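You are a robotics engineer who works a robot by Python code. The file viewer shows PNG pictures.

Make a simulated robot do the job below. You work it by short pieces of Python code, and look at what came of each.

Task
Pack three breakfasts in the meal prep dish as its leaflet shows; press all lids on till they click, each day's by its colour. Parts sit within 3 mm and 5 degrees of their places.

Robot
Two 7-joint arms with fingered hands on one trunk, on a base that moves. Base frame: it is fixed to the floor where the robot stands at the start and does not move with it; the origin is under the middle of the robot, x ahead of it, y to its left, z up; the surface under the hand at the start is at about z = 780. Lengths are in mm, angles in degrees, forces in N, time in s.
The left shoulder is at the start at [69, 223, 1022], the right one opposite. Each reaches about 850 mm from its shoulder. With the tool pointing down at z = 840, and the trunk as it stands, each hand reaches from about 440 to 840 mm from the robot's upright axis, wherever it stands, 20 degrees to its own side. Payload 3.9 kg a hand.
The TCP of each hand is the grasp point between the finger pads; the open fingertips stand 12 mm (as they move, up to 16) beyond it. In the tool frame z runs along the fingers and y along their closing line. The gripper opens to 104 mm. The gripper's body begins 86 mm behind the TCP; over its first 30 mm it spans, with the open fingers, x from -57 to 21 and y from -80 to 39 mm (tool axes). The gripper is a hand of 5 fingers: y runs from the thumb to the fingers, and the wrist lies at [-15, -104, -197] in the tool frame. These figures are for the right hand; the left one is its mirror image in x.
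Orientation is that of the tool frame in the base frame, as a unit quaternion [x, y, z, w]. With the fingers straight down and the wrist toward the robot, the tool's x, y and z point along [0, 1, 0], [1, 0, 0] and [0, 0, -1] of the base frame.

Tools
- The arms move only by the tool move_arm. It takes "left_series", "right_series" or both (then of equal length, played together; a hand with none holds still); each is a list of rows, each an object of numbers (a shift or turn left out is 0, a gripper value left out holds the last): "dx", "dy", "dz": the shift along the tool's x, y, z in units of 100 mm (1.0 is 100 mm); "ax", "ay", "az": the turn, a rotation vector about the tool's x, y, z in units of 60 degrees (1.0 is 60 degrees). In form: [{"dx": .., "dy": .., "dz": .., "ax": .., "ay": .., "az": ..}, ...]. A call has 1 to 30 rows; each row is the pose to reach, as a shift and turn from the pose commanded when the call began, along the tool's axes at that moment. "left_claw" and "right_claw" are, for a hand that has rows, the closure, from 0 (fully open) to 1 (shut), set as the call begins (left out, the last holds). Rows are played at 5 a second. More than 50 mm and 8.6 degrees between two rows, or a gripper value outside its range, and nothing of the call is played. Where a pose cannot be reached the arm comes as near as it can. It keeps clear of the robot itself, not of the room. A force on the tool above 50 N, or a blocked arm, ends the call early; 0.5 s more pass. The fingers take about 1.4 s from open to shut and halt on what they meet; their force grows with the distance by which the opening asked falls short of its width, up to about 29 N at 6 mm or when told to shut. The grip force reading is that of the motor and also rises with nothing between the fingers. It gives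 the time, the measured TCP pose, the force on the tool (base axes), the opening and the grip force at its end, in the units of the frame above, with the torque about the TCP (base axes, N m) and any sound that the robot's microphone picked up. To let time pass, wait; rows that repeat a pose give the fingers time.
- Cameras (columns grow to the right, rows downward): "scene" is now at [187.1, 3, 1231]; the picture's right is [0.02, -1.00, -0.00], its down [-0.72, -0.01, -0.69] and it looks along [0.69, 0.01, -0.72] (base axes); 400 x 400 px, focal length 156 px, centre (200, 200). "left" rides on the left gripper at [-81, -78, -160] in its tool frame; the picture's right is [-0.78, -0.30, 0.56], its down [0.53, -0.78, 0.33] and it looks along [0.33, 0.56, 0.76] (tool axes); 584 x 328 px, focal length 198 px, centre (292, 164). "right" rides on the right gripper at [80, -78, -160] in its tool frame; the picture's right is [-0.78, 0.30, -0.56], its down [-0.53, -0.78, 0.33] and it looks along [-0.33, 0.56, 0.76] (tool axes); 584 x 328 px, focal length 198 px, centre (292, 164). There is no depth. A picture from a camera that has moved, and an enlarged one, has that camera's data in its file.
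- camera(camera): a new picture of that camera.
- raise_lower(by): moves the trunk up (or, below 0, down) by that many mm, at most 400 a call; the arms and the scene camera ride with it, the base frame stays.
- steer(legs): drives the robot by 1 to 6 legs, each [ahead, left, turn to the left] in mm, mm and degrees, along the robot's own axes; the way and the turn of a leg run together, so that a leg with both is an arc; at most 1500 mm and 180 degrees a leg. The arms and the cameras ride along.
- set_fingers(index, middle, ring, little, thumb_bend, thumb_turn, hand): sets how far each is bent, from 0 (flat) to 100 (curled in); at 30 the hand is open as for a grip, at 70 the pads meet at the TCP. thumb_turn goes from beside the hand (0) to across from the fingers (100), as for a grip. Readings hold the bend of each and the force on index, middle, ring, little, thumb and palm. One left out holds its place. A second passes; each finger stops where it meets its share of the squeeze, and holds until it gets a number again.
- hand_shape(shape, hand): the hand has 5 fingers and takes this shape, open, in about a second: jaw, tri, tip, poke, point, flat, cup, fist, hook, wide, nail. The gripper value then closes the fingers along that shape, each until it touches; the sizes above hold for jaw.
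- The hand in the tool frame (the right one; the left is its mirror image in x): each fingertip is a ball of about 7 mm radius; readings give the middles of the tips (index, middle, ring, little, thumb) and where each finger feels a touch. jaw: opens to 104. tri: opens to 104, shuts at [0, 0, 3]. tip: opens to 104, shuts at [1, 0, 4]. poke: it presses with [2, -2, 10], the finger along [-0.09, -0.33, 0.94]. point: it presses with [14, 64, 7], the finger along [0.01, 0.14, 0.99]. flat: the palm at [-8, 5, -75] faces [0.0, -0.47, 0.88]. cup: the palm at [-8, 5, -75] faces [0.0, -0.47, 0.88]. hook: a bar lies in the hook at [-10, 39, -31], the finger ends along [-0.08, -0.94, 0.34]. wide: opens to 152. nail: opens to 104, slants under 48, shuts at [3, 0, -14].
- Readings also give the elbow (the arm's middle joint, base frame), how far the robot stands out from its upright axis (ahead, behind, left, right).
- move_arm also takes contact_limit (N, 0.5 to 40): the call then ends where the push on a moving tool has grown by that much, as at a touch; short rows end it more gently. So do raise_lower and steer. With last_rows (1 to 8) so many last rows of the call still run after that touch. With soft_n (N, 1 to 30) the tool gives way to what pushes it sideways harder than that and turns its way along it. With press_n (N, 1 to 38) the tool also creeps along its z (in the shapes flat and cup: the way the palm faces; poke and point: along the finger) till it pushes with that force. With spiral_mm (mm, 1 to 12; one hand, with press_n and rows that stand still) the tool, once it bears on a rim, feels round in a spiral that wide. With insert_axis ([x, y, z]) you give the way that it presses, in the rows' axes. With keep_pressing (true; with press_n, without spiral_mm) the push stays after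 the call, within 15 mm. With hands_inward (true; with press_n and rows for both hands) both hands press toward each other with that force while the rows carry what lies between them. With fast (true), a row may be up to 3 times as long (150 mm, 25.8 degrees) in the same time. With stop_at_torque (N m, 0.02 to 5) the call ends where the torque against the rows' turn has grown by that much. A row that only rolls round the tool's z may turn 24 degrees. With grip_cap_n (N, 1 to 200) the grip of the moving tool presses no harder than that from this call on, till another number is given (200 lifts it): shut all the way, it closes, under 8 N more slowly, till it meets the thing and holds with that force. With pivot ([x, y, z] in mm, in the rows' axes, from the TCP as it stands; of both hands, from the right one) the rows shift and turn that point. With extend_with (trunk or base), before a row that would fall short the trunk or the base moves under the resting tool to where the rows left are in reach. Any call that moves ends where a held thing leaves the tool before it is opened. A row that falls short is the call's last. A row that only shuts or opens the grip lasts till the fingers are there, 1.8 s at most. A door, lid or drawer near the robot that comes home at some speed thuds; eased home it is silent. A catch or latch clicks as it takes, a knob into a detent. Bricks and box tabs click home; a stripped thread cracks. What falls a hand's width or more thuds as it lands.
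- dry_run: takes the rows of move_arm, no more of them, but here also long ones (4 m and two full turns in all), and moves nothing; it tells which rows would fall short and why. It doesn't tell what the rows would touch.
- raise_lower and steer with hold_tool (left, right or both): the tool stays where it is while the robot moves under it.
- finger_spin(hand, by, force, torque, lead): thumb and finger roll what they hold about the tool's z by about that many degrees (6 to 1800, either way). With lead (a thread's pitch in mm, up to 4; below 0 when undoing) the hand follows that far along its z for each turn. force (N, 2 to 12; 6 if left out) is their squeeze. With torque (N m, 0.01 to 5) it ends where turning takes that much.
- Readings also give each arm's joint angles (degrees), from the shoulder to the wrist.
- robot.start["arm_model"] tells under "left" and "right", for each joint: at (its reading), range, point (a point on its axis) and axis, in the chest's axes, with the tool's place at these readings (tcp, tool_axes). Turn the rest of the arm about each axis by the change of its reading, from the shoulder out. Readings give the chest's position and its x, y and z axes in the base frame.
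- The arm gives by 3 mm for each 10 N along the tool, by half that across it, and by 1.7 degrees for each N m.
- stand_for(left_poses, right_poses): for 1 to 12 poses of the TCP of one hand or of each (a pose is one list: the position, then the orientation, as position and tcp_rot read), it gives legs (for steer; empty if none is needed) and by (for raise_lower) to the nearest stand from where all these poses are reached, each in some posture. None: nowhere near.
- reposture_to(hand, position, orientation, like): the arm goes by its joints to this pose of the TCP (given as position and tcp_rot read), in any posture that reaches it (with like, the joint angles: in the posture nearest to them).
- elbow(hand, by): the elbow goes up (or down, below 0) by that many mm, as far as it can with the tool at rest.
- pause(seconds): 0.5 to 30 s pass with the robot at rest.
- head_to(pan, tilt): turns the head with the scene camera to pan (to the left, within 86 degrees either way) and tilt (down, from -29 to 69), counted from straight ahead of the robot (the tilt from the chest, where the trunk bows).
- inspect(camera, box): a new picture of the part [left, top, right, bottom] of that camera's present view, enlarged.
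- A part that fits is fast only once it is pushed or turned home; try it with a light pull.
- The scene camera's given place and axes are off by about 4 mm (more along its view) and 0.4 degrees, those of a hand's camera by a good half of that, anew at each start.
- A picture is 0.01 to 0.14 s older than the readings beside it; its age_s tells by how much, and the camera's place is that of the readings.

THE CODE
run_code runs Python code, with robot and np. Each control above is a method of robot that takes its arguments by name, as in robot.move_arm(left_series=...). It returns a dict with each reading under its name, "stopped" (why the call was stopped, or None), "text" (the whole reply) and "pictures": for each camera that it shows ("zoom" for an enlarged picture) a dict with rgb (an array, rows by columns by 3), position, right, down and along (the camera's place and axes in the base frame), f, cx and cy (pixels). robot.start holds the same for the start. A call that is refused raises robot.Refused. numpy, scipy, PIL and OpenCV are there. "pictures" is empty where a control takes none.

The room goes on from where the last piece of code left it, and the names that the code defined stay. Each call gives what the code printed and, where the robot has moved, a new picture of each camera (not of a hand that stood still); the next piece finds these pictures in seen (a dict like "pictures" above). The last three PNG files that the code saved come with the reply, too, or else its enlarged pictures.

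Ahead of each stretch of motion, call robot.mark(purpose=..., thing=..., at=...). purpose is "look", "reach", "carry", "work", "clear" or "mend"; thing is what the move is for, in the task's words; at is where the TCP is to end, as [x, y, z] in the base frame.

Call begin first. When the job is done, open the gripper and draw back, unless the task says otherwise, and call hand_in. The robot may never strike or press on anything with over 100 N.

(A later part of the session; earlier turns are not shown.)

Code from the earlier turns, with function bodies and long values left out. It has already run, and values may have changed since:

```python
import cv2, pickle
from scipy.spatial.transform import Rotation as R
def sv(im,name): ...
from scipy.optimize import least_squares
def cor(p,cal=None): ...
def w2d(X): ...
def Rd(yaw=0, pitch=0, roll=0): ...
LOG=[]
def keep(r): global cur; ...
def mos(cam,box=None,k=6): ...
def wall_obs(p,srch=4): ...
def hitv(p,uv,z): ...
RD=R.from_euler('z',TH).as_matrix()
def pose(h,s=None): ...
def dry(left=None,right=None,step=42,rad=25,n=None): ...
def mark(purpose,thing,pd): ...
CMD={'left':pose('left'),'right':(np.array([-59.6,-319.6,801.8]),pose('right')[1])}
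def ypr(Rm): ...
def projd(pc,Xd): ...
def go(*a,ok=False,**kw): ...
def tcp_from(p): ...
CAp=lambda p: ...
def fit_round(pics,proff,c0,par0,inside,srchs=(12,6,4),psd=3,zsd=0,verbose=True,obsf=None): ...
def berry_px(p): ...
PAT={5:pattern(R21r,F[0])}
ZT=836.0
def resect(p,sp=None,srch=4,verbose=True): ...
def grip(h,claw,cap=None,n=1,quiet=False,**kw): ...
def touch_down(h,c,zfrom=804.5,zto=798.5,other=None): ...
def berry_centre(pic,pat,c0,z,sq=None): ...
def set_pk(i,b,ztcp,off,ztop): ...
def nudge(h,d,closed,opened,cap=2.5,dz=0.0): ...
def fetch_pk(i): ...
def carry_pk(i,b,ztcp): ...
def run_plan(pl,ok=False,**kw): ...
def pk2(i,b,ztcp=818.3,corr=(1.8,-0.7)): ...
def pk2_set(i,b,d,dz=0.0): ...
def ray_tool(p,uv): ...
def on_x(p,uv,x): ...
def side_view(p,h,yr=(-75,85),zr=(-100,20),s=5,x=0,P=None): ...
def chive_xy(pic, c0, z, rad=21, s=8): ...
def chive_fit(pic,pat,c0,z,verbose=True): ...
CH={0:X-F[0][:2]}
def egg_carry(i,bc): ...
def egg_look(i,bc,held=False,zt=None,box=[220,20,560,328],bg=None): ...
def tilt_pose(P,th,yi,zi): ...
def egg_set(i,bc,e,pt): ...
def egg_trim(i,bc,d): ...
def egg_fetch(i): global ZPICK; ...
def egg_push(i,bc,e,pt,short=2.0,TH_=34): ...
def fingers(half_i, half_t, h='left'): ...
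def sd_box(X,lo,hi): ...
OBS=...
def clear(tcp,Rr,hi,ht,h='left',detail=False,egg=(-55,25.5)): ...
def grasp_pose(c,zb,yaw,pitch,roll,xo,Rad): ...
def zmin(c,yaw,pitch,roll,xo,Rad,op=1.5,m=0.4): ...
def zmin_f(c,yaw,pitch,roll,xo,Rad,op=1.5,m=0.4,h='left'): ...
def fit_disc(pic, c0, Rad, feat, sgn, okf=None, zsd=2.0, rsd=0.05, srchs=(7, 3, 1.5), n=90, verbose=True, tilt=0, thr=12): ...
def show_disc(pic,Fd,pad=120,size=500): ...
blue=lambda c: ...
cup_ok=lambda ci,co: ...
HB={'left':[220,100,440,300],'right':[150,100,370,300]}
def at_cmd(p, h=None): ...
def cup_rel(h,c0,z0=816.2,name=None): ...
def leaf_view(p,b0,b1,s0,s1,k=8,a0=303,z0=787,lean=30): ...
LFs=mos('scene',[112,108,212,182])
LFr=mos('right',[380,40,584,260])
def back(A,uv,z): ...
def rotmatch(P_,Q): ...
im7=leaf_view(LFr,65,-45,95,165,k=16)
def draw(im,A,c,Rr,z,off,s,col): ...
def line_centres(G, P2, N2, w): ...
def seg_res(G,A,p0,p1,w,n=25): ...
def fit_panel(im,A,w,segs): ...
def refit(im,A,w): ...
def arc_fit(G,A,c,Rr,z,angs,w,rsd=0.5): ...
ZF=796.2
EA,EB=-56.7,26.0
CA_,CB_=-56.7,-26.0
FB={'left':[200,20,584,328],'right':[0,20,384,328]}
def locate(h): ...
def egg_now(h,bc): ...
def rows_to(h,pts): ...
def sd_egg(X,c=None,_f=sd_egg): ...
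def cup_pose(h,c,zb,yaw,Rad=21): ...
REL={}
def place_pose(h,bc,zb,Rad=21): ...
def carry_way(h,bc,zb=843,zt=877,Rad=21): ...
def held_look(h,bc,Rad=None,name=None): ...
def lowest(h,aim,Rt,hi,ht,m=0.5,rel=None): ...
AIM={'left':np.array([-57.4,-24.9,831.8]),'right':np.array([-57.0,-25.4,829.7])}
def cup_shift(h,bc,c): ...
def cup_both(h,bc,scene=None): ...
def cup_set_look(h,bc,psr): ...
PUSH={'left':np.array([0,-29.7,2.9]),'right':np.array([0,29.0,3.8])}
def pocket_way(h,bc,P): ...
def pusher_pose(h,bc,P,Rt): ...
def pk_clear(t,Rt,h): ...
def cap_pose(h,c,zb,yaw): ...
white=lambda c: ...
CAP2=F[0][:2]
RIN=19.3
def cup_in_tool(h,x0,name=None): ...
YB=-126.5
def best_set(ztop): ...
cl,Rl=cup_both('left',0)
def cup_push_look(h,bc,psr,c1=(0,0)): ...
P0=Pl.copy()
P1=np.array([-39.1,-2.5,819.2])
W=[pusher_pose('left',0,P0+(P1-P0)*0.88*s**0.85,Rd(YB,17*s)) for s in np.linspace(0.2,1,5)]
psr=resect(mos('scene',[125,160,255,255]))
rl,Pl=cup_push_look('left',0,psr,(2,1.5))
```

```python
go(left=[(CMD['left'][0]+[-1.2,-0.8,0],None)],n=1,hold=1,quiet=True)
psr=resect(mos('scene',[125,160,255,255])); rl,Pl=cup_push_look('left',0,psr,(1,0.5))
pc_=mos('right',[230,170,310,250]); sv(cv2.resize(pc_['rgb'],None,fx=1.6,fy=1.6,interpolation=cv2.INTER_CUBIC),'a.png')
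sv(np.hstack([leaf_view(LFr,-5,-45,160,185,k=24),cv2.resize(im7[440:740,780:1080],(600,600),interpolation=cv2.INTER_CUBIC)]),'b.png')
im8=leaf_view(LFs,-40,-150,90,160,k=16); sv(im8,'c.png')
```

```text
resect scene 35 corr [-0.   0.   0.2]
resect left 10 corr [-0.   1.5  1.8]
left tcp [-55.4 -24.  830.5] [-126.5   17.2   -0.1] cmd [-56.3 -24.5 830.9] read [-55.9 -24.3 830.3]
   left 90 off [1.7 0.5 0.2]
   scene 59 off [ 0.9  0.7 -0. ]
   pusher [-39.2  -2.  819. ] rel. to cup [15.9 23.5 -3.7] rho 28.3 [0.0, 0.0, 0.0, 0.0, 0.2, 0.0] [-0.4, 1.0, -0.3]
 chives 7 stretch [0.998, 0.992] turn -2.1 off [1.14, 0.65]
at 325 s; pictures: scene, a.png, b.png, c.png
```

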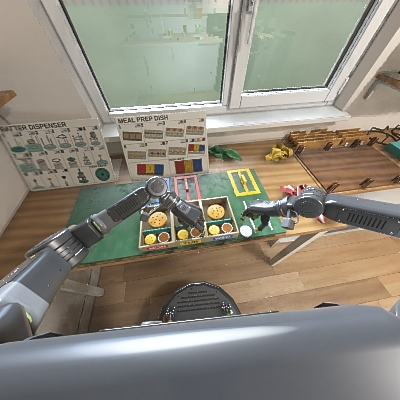

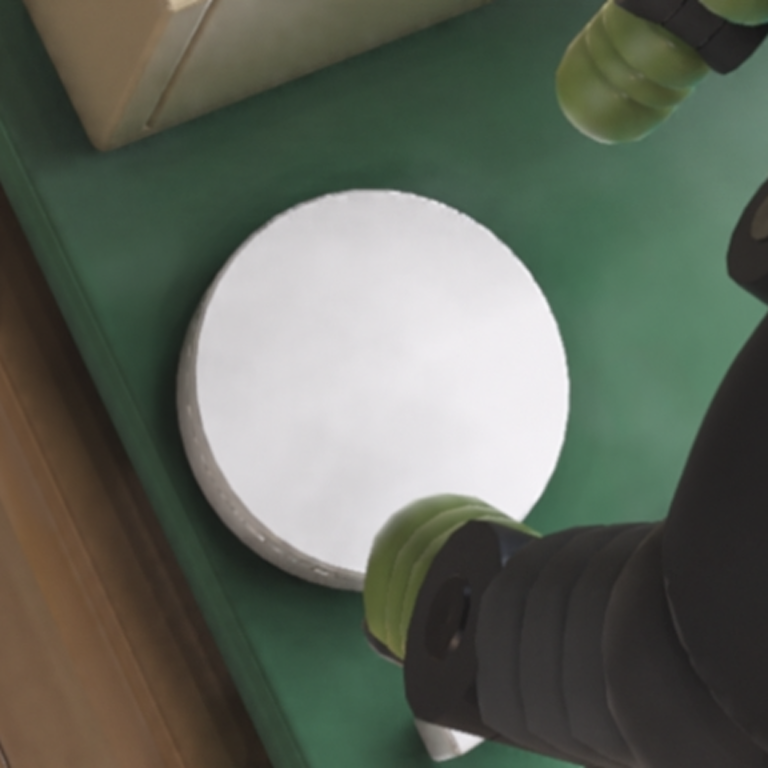

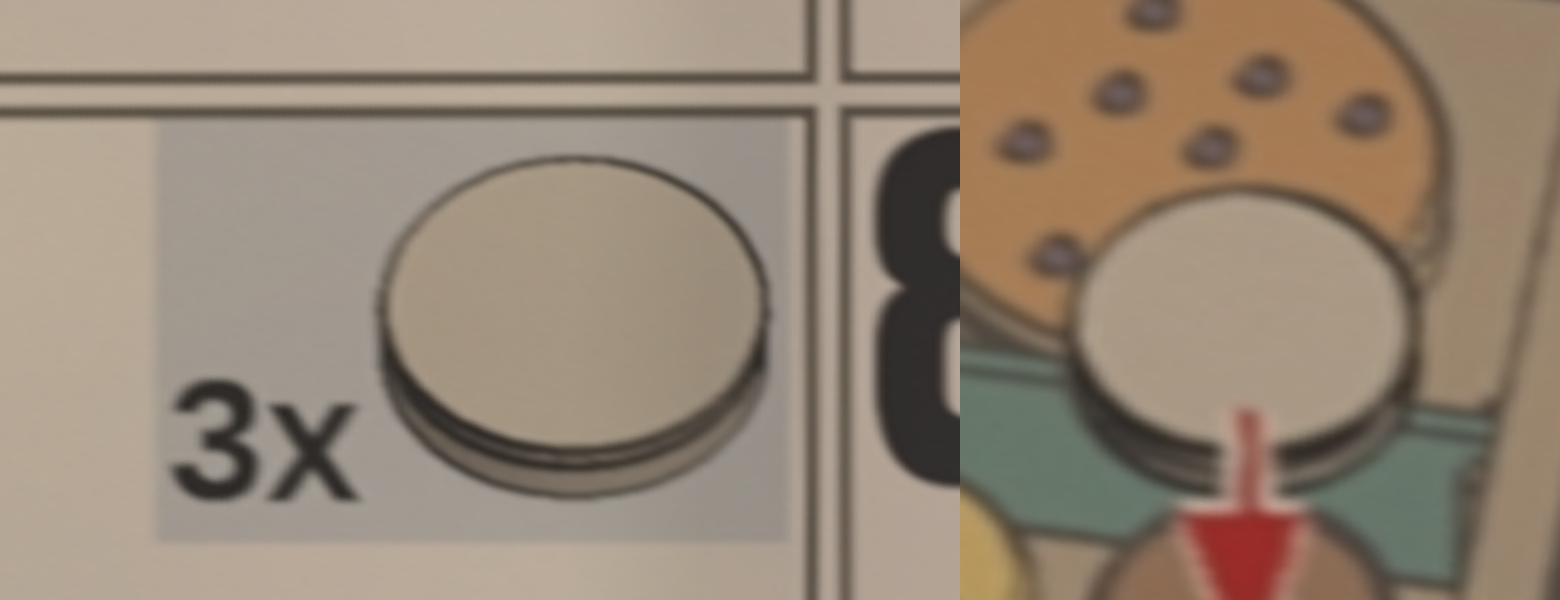

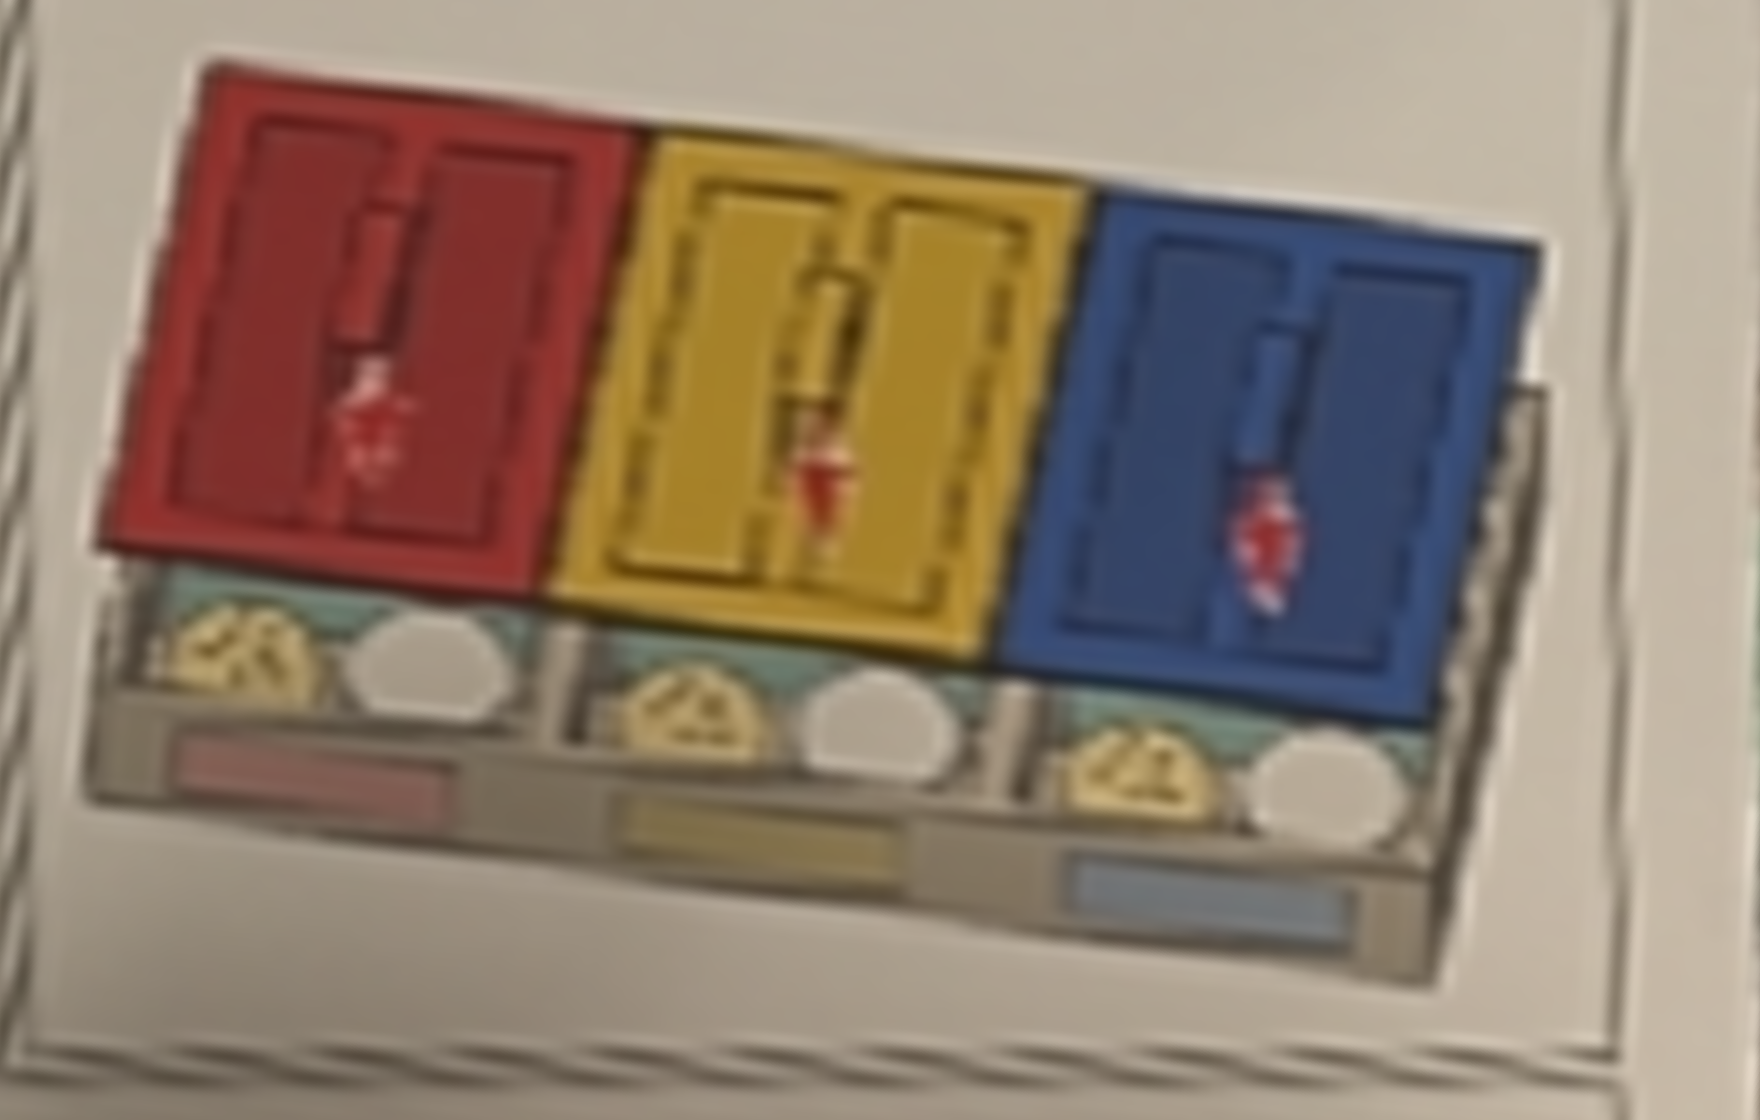

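```python
CAP1=np.array([169.9,249.9]); CAP0=np.array([47.0,480.8])
cap_ok=lambda ci,co:(ci[:,2]>100)&(ci[:,2]>0.8*ci[:,0])&(ci[:,0]>0.88*ci[:,1])
whiteL=lambda c:(c[...,2]>70)&(c[...,2]>0.75*c[...,0])&(c[...,0]>0.9*c[...,1])
def cap_rel(h,c0,z0=799.1,name=None):
    p=mos(h,HB[h]); q=at_cmd(p); Fd=fit_disc(q,(c0[0],c0[1],z0),24.0,blue,-1,cap_ok,zsd=2.0,rsd=0.02,srchs=(6,3,1.5))
    F=fit_round([q],CAp,(Fd[0][0],Fd[0][1],Fd[0][2]-9),(24.0,24.0,9.0),whiteL,psd=0.05,zsd=2,srchs=(6,4))
    if name: sv(show_disc(q,Fd),name)
    return (Fd[0]+F[0]+[0,0,9])/2
cr=cap_rel('right',CAP2,name='right.png')
gR,RR=cap_pose('right',cr,cr[2]-1.8,40); gL,RL=cap_pose('left',CAP1,797.4,-50); pl_=CMD['left'][0]
WL=[((pl_[0]+2,pl_[1]+3,876),None),((gL[0],gL[1],868),RL),((gL[0],gL[1],822),None)]
dry(left=WL,right=[(gR+[0,0,14],RR)],rad=16)
mark('reach','cup lid',gR)
go(left=WL,right=[(gR+[0,0,14],RR)],rad=16,hold=1,quiet=True,right_claw=0.44)
cr=cap_rel('right',cr,cr[2],'right.png'); cl=cap_rel('left',CAP1,name='left.png')
ps=mos('scene',[125,160,255,255]); psr=resect(ps); CUPS={}
for b in (126,0,-126): CUPS[b]=fit_disc(psr,(CA_,b+CB_,822.5),RIN,blue,1,cup_ok,zsd=0.1,rsd=0.1,srchs=(4,2.5),thr=6)[0]
```

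```text
disc n 78 med 0.05 c [-70.14, -228.57, 798.09] R 24.0 
n [85] med 0.02 c [ -71.1 -228.8  790.9] par [24. 24.  9.]
15 rows: every row is in reach
left fingertips at the last pose, as now bent (base frame): [[735.0, 177.0, 817.0], [741.0, 215.0, 864.0], [757.0, 224.0, 869.0], [768.0, 229.0, 873.0], [714.0, 233.0, 817.0]]
right fingertips at the last pose, as now bent (base frame): [[364.0, -162.0, 810.0], [340.0, -192.0, 859.0], [343.0, -209.0, 863.0], [347.0, -222.0, 867.0], [309.0, -183.0, 811.0]]
 disc n 90 med 0.11 c [-70.4, -229.48, 798.26] R 24.0 
n [94] med 0.04 c [ -71.3 -229.7  790.8] par [24. 24.  9.]
 disc n 75 med 0.06 c [169.3, 252.09, 801.32] R 24.0 
n [73] med 0.05 c [169.3 252.1 792.5] par [24. 24.  9.]
resect scene 58 corr [0.1 0.  0.2]
 disc n 90 med 0.09 c [-57.59, 100.58, 822.5] R 19.17 
 disc n 90 med 0.1 c [-55.9, -25.48, 822.49] R 19.13 
 disc n 90 med 0.09 c [-56.42, -151.53, 822.49] R 19.14
at 328 s; pictures: scene, right, left, right.png, left.png
```

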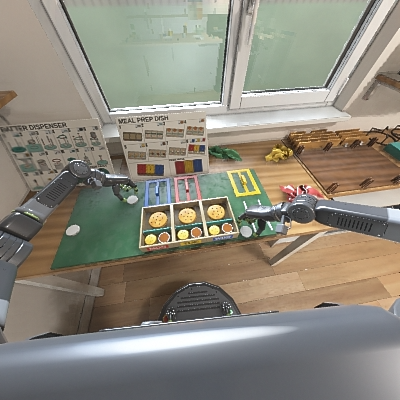

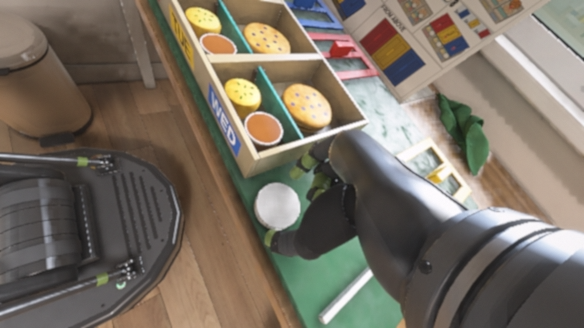

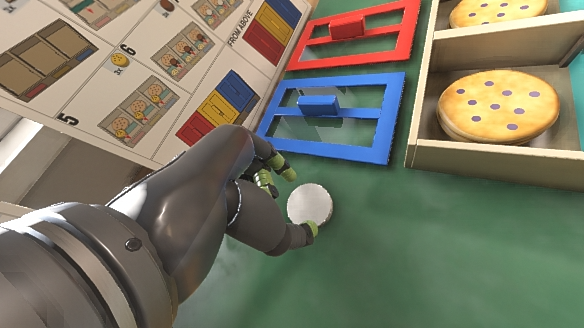

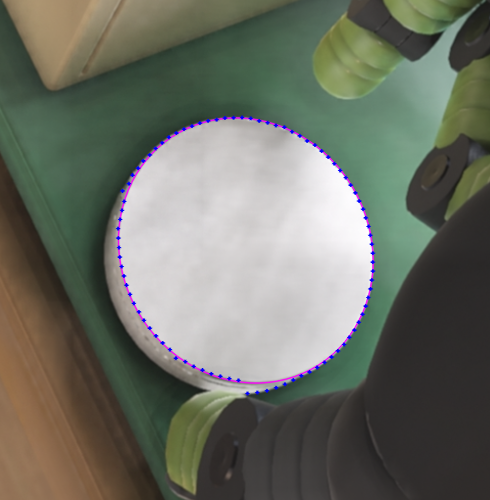

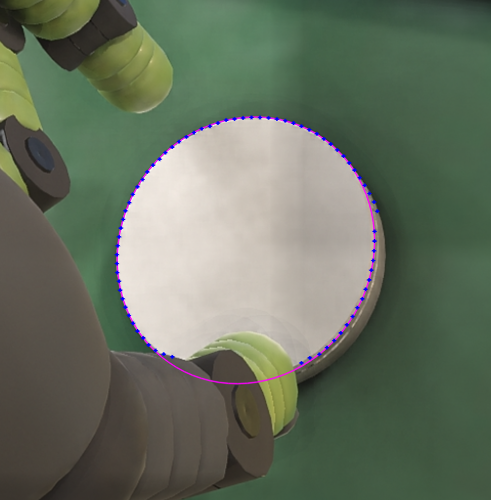

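```python
def cap_pick(h,c,yaw,claw_open=None):
    g,Rg=cap_pose(h,c,c[2]-1.8,yaw); g=g+Rg@[0,0.6 if h=='left' else 0.3,0]; kw={h+'_claw':claw_open} if claw_open else {}
    go(**{h:[(g+[0,0,2.5],Rg)]},step=9,quiet=True,**kw)
    go(**{h:[(g+[0,0,-2.5],None)]},step=1,lin=True,contact_limit=1.5,ok=True,quiet=True)
    z=pose(h)[0][2]; print('touch',z,bool(cur['stopped']),cur[h+'_finger forces'],cur[h+'_ft_force'])
    CMD[h]=(np.r_[g[:2],z if cur['stopped'] else g[2]-2.5],Rg)
    c2=cap_rel(h,c,799.1); print('in tool',(Rg.T@(c2-CMD[h][0])).round(1),'wanted',(Rg.T@(c-g)).round(1))
    return c2
c2=cap_pick('right',np.array([-71.0,-229.6,799.2]),40)
```

```text
touch 803.8 True [0.0, 0.0, 0.0, 0.0, 0.4, 0.1] [0.7, 0.1, 0.7]
 disc n 88 med 0.11 c [-70.64, -229.49, 799.87] R 24.0 
n [95] med 0.04 c [ -71.5 -229.7  792.3] par [24. 24.  9.]
in tool [ 4.3 -0.3  4.2] wanted [ 4.6 -0.3  2.5]
at 330 s; pictures: scene, right, 3247_zoom.png, 3248_zoom.png, 3249_zoom.png
```

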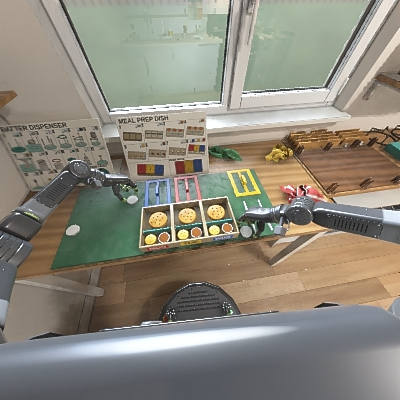

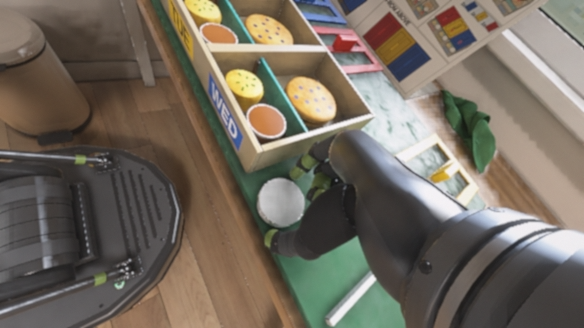

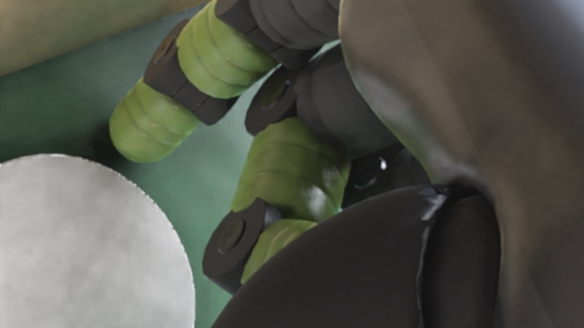

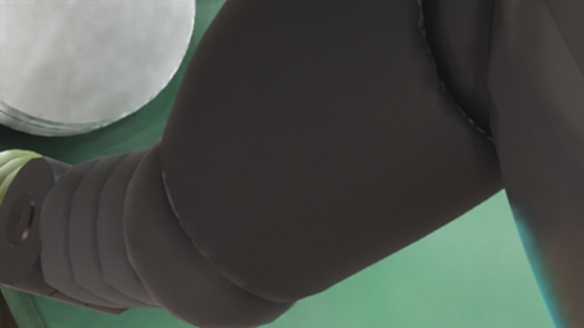

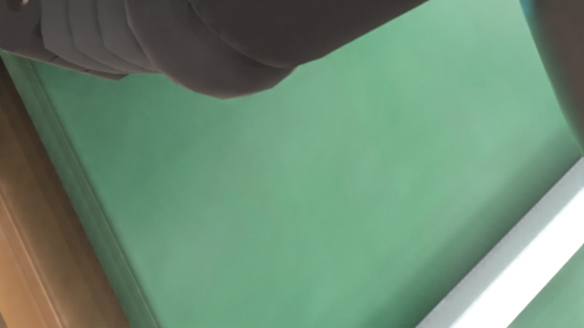

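```python
pc_=mos('right',[230,140,340,270]); sv(cv2.resize(pc_['rgb'],None,fx=1.2,fy=1.2,interpolation=cv2.INTER_CUBIC),'a.png')
ps=mos('scene',[232,205,277,245]); sv(cv2.resize(ps['rgb'],None,fx=3,fy=3,interpolation=cv2.INTER_CUBIC),'b.png')
pr=resect(mos('right',[150,0,400,200])); print(tcp_from(pr)[0],pose('right')[0],cur['right_fingertips'])
print(LOG[-1]['stopped'])
```

```text
resect right 31 corr [-0.7 -0.5 -0.1]
[ -68.7 -234.2  803. ] [ -67.5 -233.7  803.8] [[0.1, 36.0, 3.8], [-9.1, -3.4, -48.1], [-24.8, -6.3, -54.9], [-37.1, -8.3, -61.6], [0.1, -37.4, 2.7]]
stopped in row 3 (right hand): the force on the tool changed by as much as was asked; the commanded pose now lies on the row's line, as far along as the tool got
at 330 s; pictures: a.png, b.png
```

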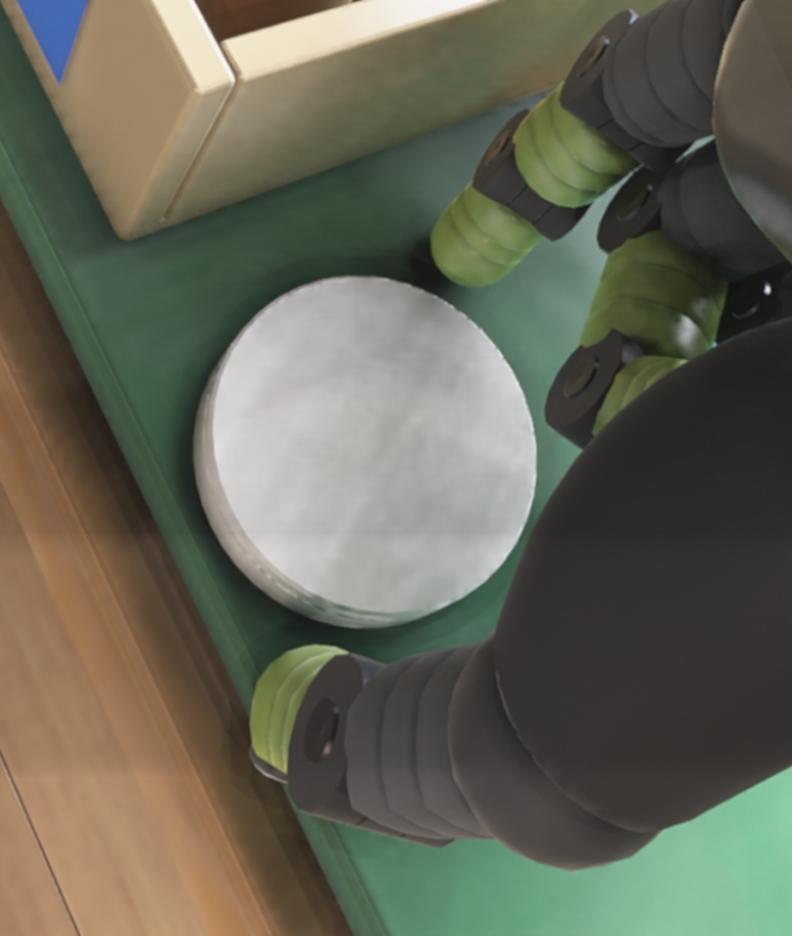

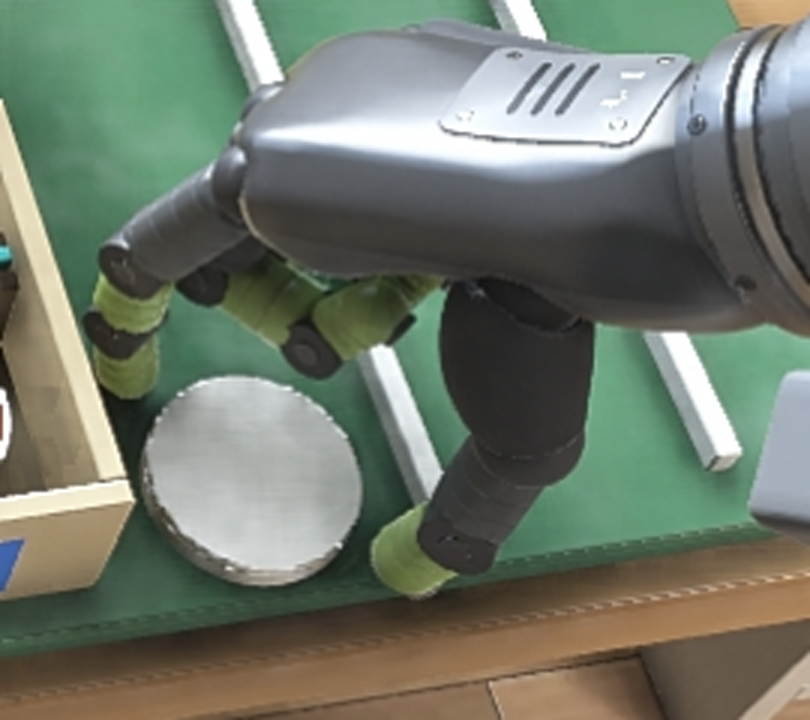

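```python
OBS['div']=((-24.8,-57,796),(-20.8,57,828.5))
_f0=fingers
def fingers(hi,ht,h='left'):
    I,T,Cc=_f0(hi,ht,h); return I,np.vstack([T+[1.5,0,0,0],T-[1.5,0,0,0]]),Cc
for h,c,yaws,sg in (('right',(-56.4,-25.5),(124,127,130,133),-1),('left',(-57.6,-25.4),(-56,-53,-50,-47),1),('left',(-55.9,-25.5),(-56,-53,-50,-47),1)):
  for roll in (0,6,12):
    res=[(zmin_f(c,y,0,-sg*roll,sg*xo,24.0,op=0.8,m=0.3,h=h),zmin_f(c,y,0,-sg*roll,sg*xo,24.0,op=-1.2,m=0.3,h=h),y,xo) for y in yaws for xo in (3,4.5,6,7.5)]; res.sort()
    print(h,c,roll,[tuple(round(v,1) for v in r) for r in res[:4]])
```

```text
right (-56.4, -25.5) 0 [(832.7, 829.1, 130, 4.5), (833.0, 829.2, 127, 6), (833.6, 832.0, 127, 7.5), (833.6, 832.0, 130, 6)]
right (-56.4, -25.5) 6 [(832.4, 829.6, 124, 7.5), (832.5, 829.5, 127, 6), (832.6, 829.4, 130, 4.5), (833.8, 832.2, 127, 7.5)]
right (-56.4, -25.5) 12 [(832.6, 829.9, 124, 7.5), (832.7, 829.9, 127, 6), (832.8, 829.9, 130, 4.5), (833.9, 832.4, 127, 7.5)]
left (-57.6, -25.4) 0 [(830.3, 827.0, -50, 7.5), (830.5, 827.9, -50, 6), (830.7, 828.6, -53, 7.5), (832.7, 830.5, -53, 6)]
left (-57.6, -25.4) 6 [(829.0, 826.4, -50, 6), (829.3, 827.2, -53, 7.5), (830.5, 827.8, -50, 7.5), (831.8, 829.3, -53, 6)]
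left (-57.6, -25.4) 12 [(829.0, 826.7, -50, 6), (829.1, 827.0, -53, 7.5), (830.6, 828.0, -53, 6), (830.7, 828.5, -50, 7.5)]
left (-55.9, -25.5) 0 [(832.2, 828.9, -53, 7.5), (832.3, 830.1, -50, 4.5), (832.4, 829.0, -50, 6), (832.8, 830.7, -53, 6)]
left (-55.9, -25.5) 6 [(831.4, 828.9, -50, 4.5), (832.0, 829.4, -53, 6), (832.1, 829.3, -53, 7.5), (832.3, 829.4, -50, 6)]
left (-55.9, -25.5) 12 [(831.4, 828.4, -50, 4.5), (831.5, 828.5, -53, 6), (831.8, 829.1, -56, 7.5), (832.1, 829.6, -53, 7.5)]
at 330 s; pictures: none, as the robot has not moved
```

```python
GPC={'left':(0,5.0),'right':(0,-4.5)}
g,Rg=cap_pose('right',c2,798.4,40); g=g+Rg@[0,0.3,0]
go(right=[(g,Rg)],n=2,hold=1,quiet=True); print(pose('right')[0],cur['right_finger forces'],cur['right_ft_force'])
c3=cap_rel('right',c2,c2[2]); print('in tool',(Rg.T@(c3-CMD['right'][0])).round(1))
sv(np.zeros((8,8,3),np.uint8),'a.png')
```

```text
[ -68.8 -232.8  801. ] [3.1, 0.0, 0.0, 0.0, 0.2, 0.0] [-0.7, 1.4, 3.3]
 disc n 89 med 0.12 c [-70.0, -230.43, 797.39] R 24.0 
n [86] med 0.06 c [ -71.2 -230.4  789.8] par [24. 24.  9.]
in tool [ 3.5 -0.5  3.6]
at 331 s; pictures: scene, right, a.png
```

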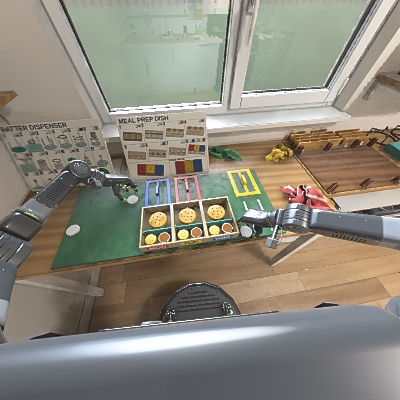

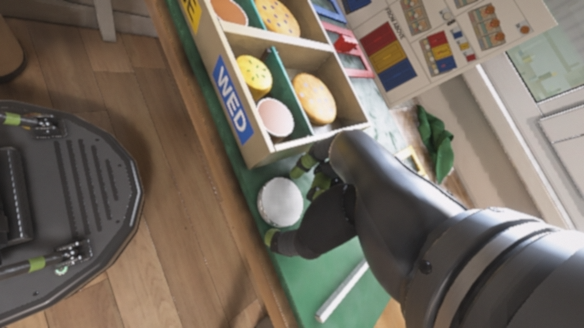

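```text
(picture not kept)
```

```python
run_plan({'right_series':rows_to('right',[CMD['right'][0]+[0,0,0.5]]*3)},right_claw=0.66,grip_cap_n=4.5)
print(cur['right_finger_gap'],cur['right_finger forces'],cur['right_fingertips'][0],cur['right_fingertips'][4],cur['right_ft_force'])
REL['right']=np.array([4.0,-0.2,2.6]); RC=Rd(130); t=np.r_[CUPS[-126][:2],845]-RC@REL['right']; p_=CMD['right'][0]
assert cur['right_finger forces'][0]>2 and cur['right_finger forces'][4]>2
mark('carry','cup lid',t+[0,0,-14])
go(right=[((p_[0],p_[1],866),None),((t[0],t[1],866),RC),(t,None)],rad=14,step=40,hold=1,quiet=True)
print(cur['right_finger_gap'],cur['right_finger forces'],cur['right_fingertips'][0],cur['right_fingertips'][4],cur['right_ft_force'])
p=mos('right',HB['right']); sv(cv2.resize(p['rgb'],None,fx=.7,fy=.7,interpolation=cv2.INTER_AREA),'a.png')
ps=mos('scene',[125,160,255,255]); psr=resect(ps); sv(cv2.resize(ps['rgb'][280:540,480:780],None,fx=3,fy=3,interpolation=cv2.INTER_CUBIC),'b.png')
```

```text
43.4 [5.6, 0.0, 0.1, 0.1, 4.3, 0.1] [0.1, 27.4, 4.5] [-0.7, -29.7, 2.9] [0.4, 0.4, 2.6]
42.9 [4.3, 0.0, 0.0, 0.1, 4.1, 0.1] [0.1, 27.4, 4.5] [1.7, -29.0, 2.8] [-0.4, -0.2, 0.4]
resect scene 50 corr [ 0.1 -0.1  0.1]
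at 336 s; pictures: scene, right, a.png, b.png
```

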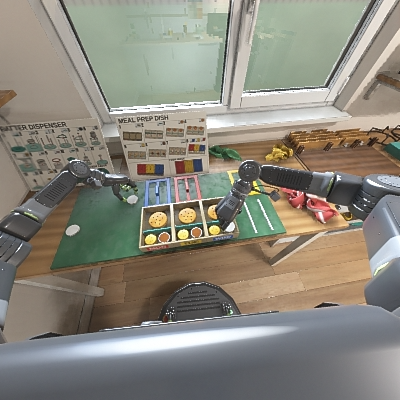

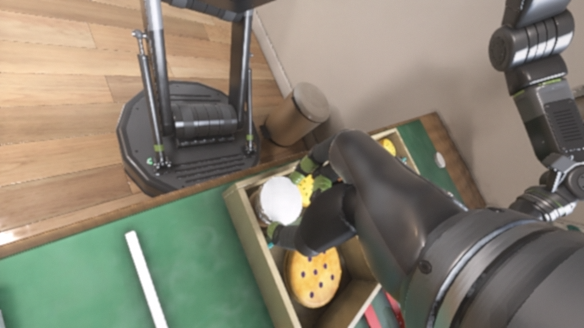

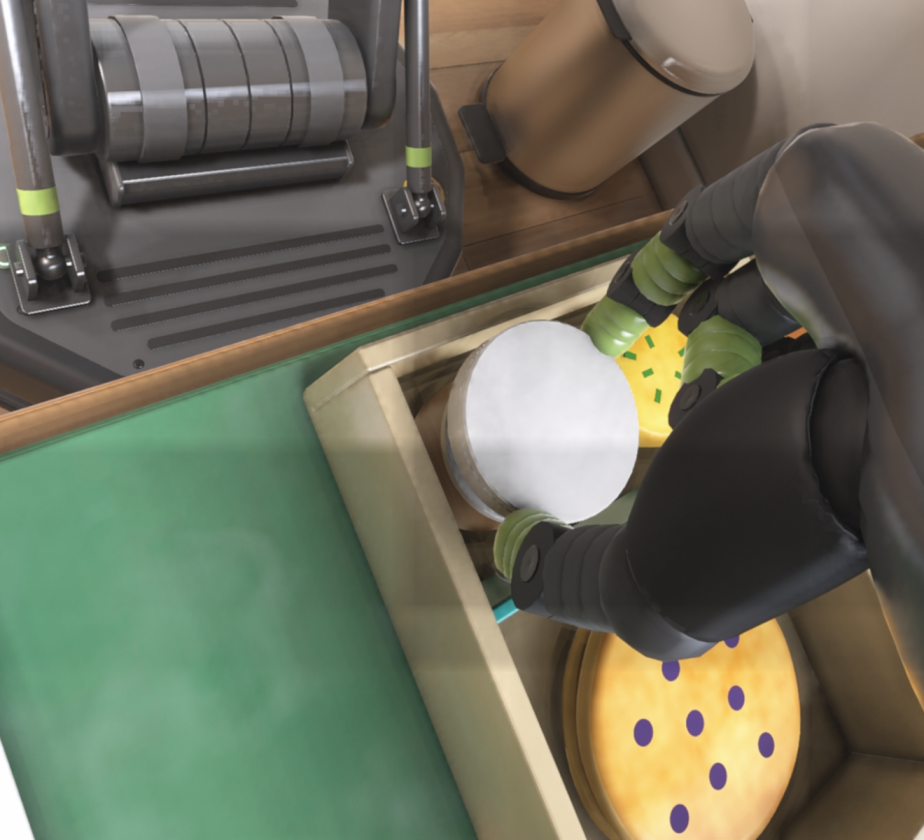

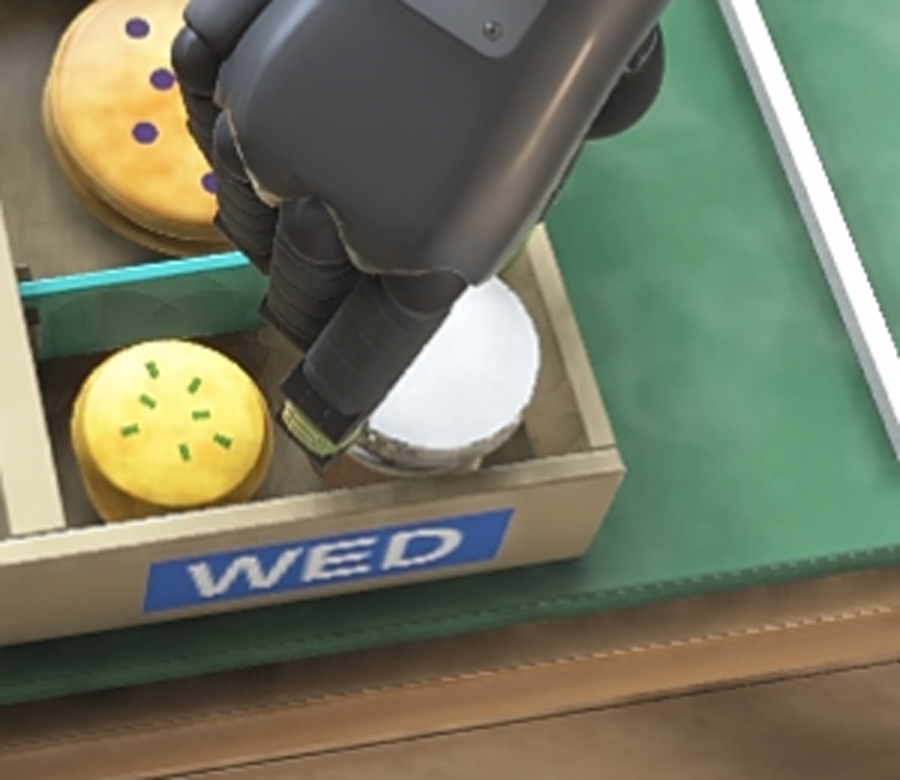

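```python
def berries_world(psr,b):
    X=w2d(hitv(cor(psr),berry_px(psr),814.8)); return X[np.linalg.norm(X[:,:2]-[32,b],axis=1)<34]
S_ref=resect(mos('scene',[125,160,255,255])) if False else None
BW={}
for b,i in ((126,1),(0,4),(-126,3)):
    off={126:(0.4,0.3,1.1),0:(0.3,1.1,-0.6),-126:(-1.3,-0.6,-1.5)}[b]; th=np.radians(off[2])
    BW[b]=np.c_[PAT[i]@np.array([[np.cos(th),np.sin(th)],[-np.sin(th),np.cos(th)]])+[31.5+off[0],b+off[1]],np.full(9,814.6)]
def resect2(p,verbose=True):
    # walls and berries together
    o=wall_obs(p,3); uvb=berry_px(p); allB=np.vstack(list(BW.values())); pj=projd(cor(p),allB)
    Xb=w2d(hitv(cor(p),uvb,814.6)) if len(uvb) else np.zeros((0,3)); D=np.linalg.norm(Xb[:,None,:2]-allB[None,:,:2],axis=2); k=D.min(1)<4; j=D.argmin(1)[k]; uvb=np.array(uvb)[k]
    U=np.array([x[2:4] for x in o]).reshape(-1,2); wb=np.array([x[0]=='b' for x in o]); wc=np.array([x[1] for x in o])
    def mk(x):
        q=dict(p); q['position']=p['position']+RD@x[:3]; Rr=R.from_rotvec(np.radians(RD@x[3:])).as_matrix()
        for k_ in('right','down','along'): q[k_]=Rr@p[k_]
        return q
    def f(x):
        q=cor(mk(x)); r=[x/np.repeat((1.0,0.1),3)]
        if len(o): H=w2d(hitv(q,U,ZT)); r.append((np.where(wb,H[:,1],H[:,0])-wc)/0.3)
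        if len(j): r.append(((w2d(hitv(q,uvb,814.6))-allB[j])[:,:2]/0.4).ravel())
        return np.concatenate(r)
    s=least_squares(f,np.zeros(6),loss='soft_l1')
    if verbose: print('resect2',p['cam'],len(o),len(j),'corr',s.x[:3].round(1),'rms',np.sqrt((s.fun**2).mean()).round(2))
    return mk(s.x)
top_ok=lambda ci,co:(ci[:,2]>150)&(ci[:,2]>0.9*ci[:,0])&(ci[:,0]>0.88*ci[:,1])
def cap_look(h,bc,psr,c0=None,tilt=4):
    p=mos(h,FB[h]); pr=resect2(p); pt,Rt=tcp_from(pr); print(h,'tcp',pt,ypr(Rt),'cmd',CMD[h][0],'read',pose(h)[0]); CMD[h]=(pt,CMD[h][1])
    held=c0 is None
    if held: c0=pt+Rt@REL[h]
    Fd=fit_disc(pr,c0,24.0,blue,-1,top_ok,zsd=1.0,rsd=0.02,tilt=tilt,srchs=(3,1.5,1.0))
    if held: REL[h]=Rt.T@(Fd[0]-pt)
    ft=np.array(cur[h+'_fingertips']); print('  hand cam: off cup',(Fd[0]-CUPS[bc]).round(1),'in tool',(Rt.T@(Fd[0]-pt)).round(1),'tips',ft[0,1],ft[4,1],cur[h+'_finger forces'],cur[h+'_ft_force'])
    ims=[show_disc(pr,Fd,pad=130,size=600)]; c2=None
    try:
        F2=fit_disc(psr,Fd[0],24.0,blue,-1,top_ok,zsd=0.2,rsd=0.02,srchs=(3,2),thr=8); c2=F2[0]; print('  scene: off cup',(c2-CUPS[bc]).round(1)); ims.append(show_disc(psr,F2,pad=40,size=600))
    except Exception as e: print('  scene failed')
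    print('  clear',{k:float(v) for k,v in clear(pt-[0,bc,0],Rt,ft[0,1],-ft[4,1],h,True).items()})
    sv(np.hstack(ims),h+'.png'); return Fd[0],c2,Rt
c1,c2,Rt=cap_look('right',-126,psr)
```

```text
resect2 right 8 6 corr [0.1 0.2 0.3] rms 0.39
right tcp [ -54.  -149.7  846.6] [130.    0.    0.1] cmd [ -53.5 -148.8  847.6] read [ -54.5 -149.   845.7]
 disc n 83 med 0.04 c [-58.02, -152.88, 843.15] R 24.0 [-0.6  0.1]
  hand cam: off cup [-1.6 -1.4 20.7] in tool [5.2 0.2 3.4] tips 27.4 -29.0 [4.3, 0.0, 0.0, 0.1, 4.1, 0.1] [-0.4, -0.2, 0.4]
 disc n 45 med 0.17 c [-58.05, -152.97, 843.14] R 24.0 
  scene: off cup [-1.6 -1.4 20.6]
  clear {}
at 336 s; pictures: right.png
```

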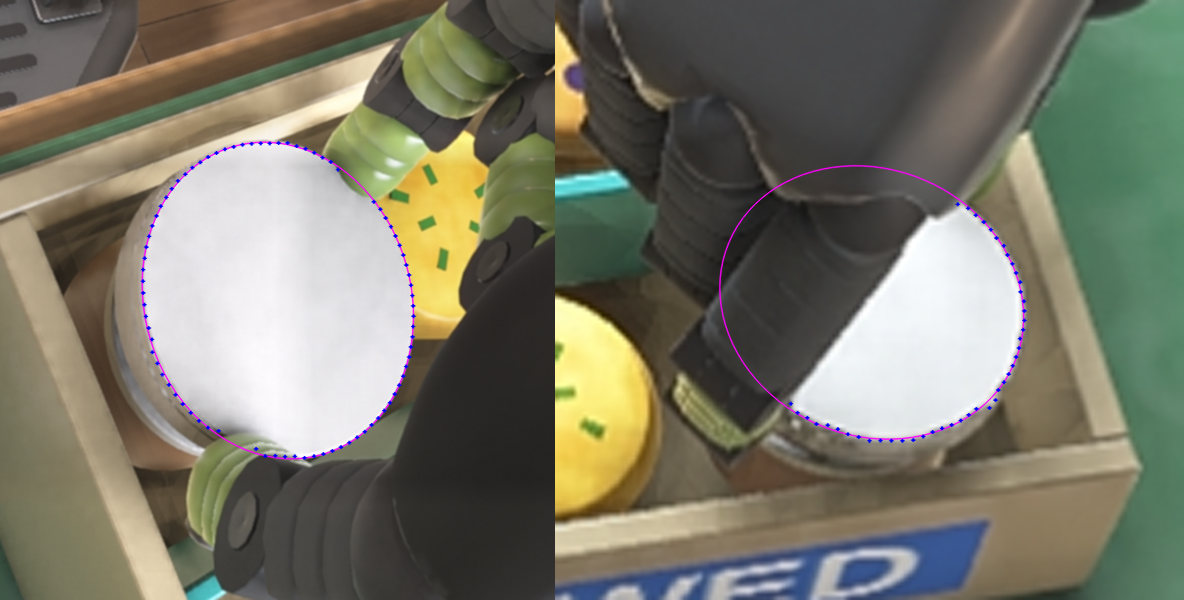

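```python
def cap_shift(h,bc,c,ztop): return [(CMD[h][0]+np.r_[CUPS[bc][:2],ztop]-c,None)]
go(right=cap_shift('right',-126,c1,833.0),n=3,hold=1,quiet=True)
psr=resect(mos('scene',[125,160,255,255])); c1,c2,Rt=cap_look('right',-126,psr)
```

```text
resect scene 51 corr [ 0.1 -0.1  0. ]
resect2 right 7 6 corr [ 0.2  1.8 -0.7] rms 0.54
right tcp [ -52.6 -147.   836.3] [129.9   0.    0. ] cmd [ -52.4 -148.3  836.4] read [ -52.8 -146.1  836. ]
 disc n 82 med 0.05 c [-56.69, -150.13, 832.79] R 24.0 [-0.4  0.1]
  hand cam: off cup [-0.3  1.4 10.3] in tool [5.1 0.2 3.5] tips 27.4 -29.0 [4.3, 0.0, 0.0, 0.1, 4.1, 0.0] [-0.4, -0.2, -0.4]
 disc n 44 med 0.09 c [-56.53, -150.48, 832.78] R 24.0 
  scene: off cup [-0.1  1.  10.3]
  clear {'I:front': 3.6, 'T:right': 3.7, 'T:div': 1.9}
at 337 s; pictures: scene, right, right.png
```

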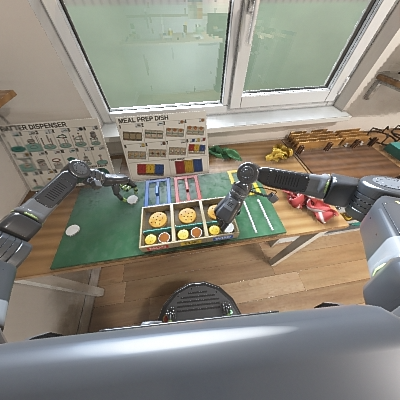

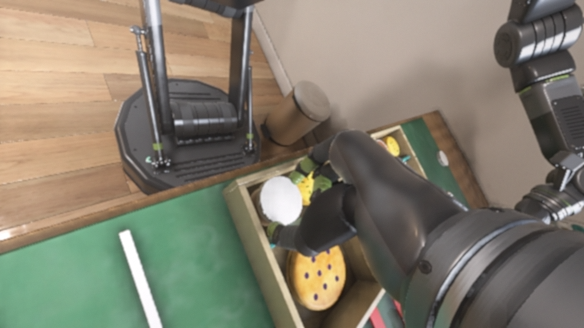

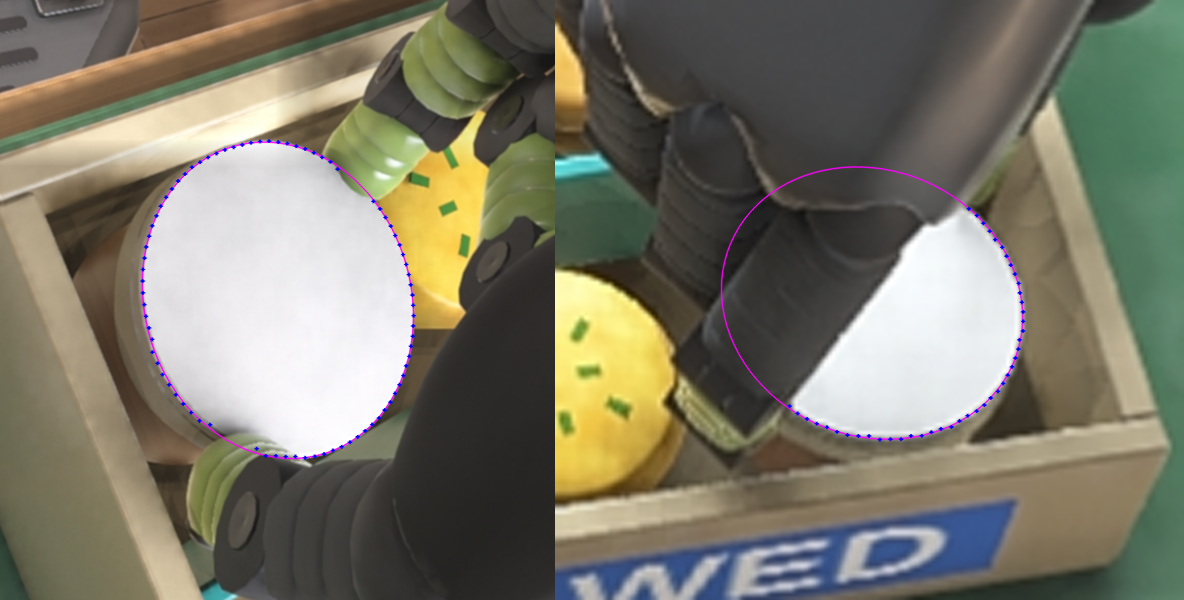

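```python
P_=CMD['right'][0]+[0.3,-1.05,0]
c0_=CMD['right']; run_plan({'right_series':rows_to('right',[P_,P_]+[P_-[0,0,k] for k in range(1,8)])},ok=True,contact_limit=2); print(cur['stopped'],cur.get('heard'))
CMD['right']=(CMD['right'][0],c0_[1])
psr=resect(mos('scene',[125,160,255,255])); c1,c2,Rt=cap_look('right',-126,psr)
```

```text
None None
resect scene 50 corr [ 0.1 -0.1  0. ]
resect2 right 3 6 corr [ 1.6 -0.4  0.3] rms 0.4
right tcp [ -52.4 -148.4  830.4] [129.9  -0.    0. ] cmd [ -52.3 -148.   829.3] read [ -51.9 -147.6  830.2]
 disc n 82 med 0.04 c [-56.37, -151.46, 827.39] R 24.0 [ 0.4 -1. ]
  hand cam: off cup [0.1 0.1 4.9] in tool [5.  0.2 3. ] tips 27.4 -28.6 [4.3, 0.1, 0.0, 0.0, 4.9, 0.0] [0.4, 0.6, 0.4]
 disc n 43 med 0.1 c [-55.89, -151.46, 827.38] R 24.0 
  scene: off cup [0.5 0.1 4.9]
  clear {'I:front': 1.1, 'T:right': 0.9, 'T:div': 0.0, 'T:rib': 0.7}
at 339 s; pictures: scene, right, right.png
```

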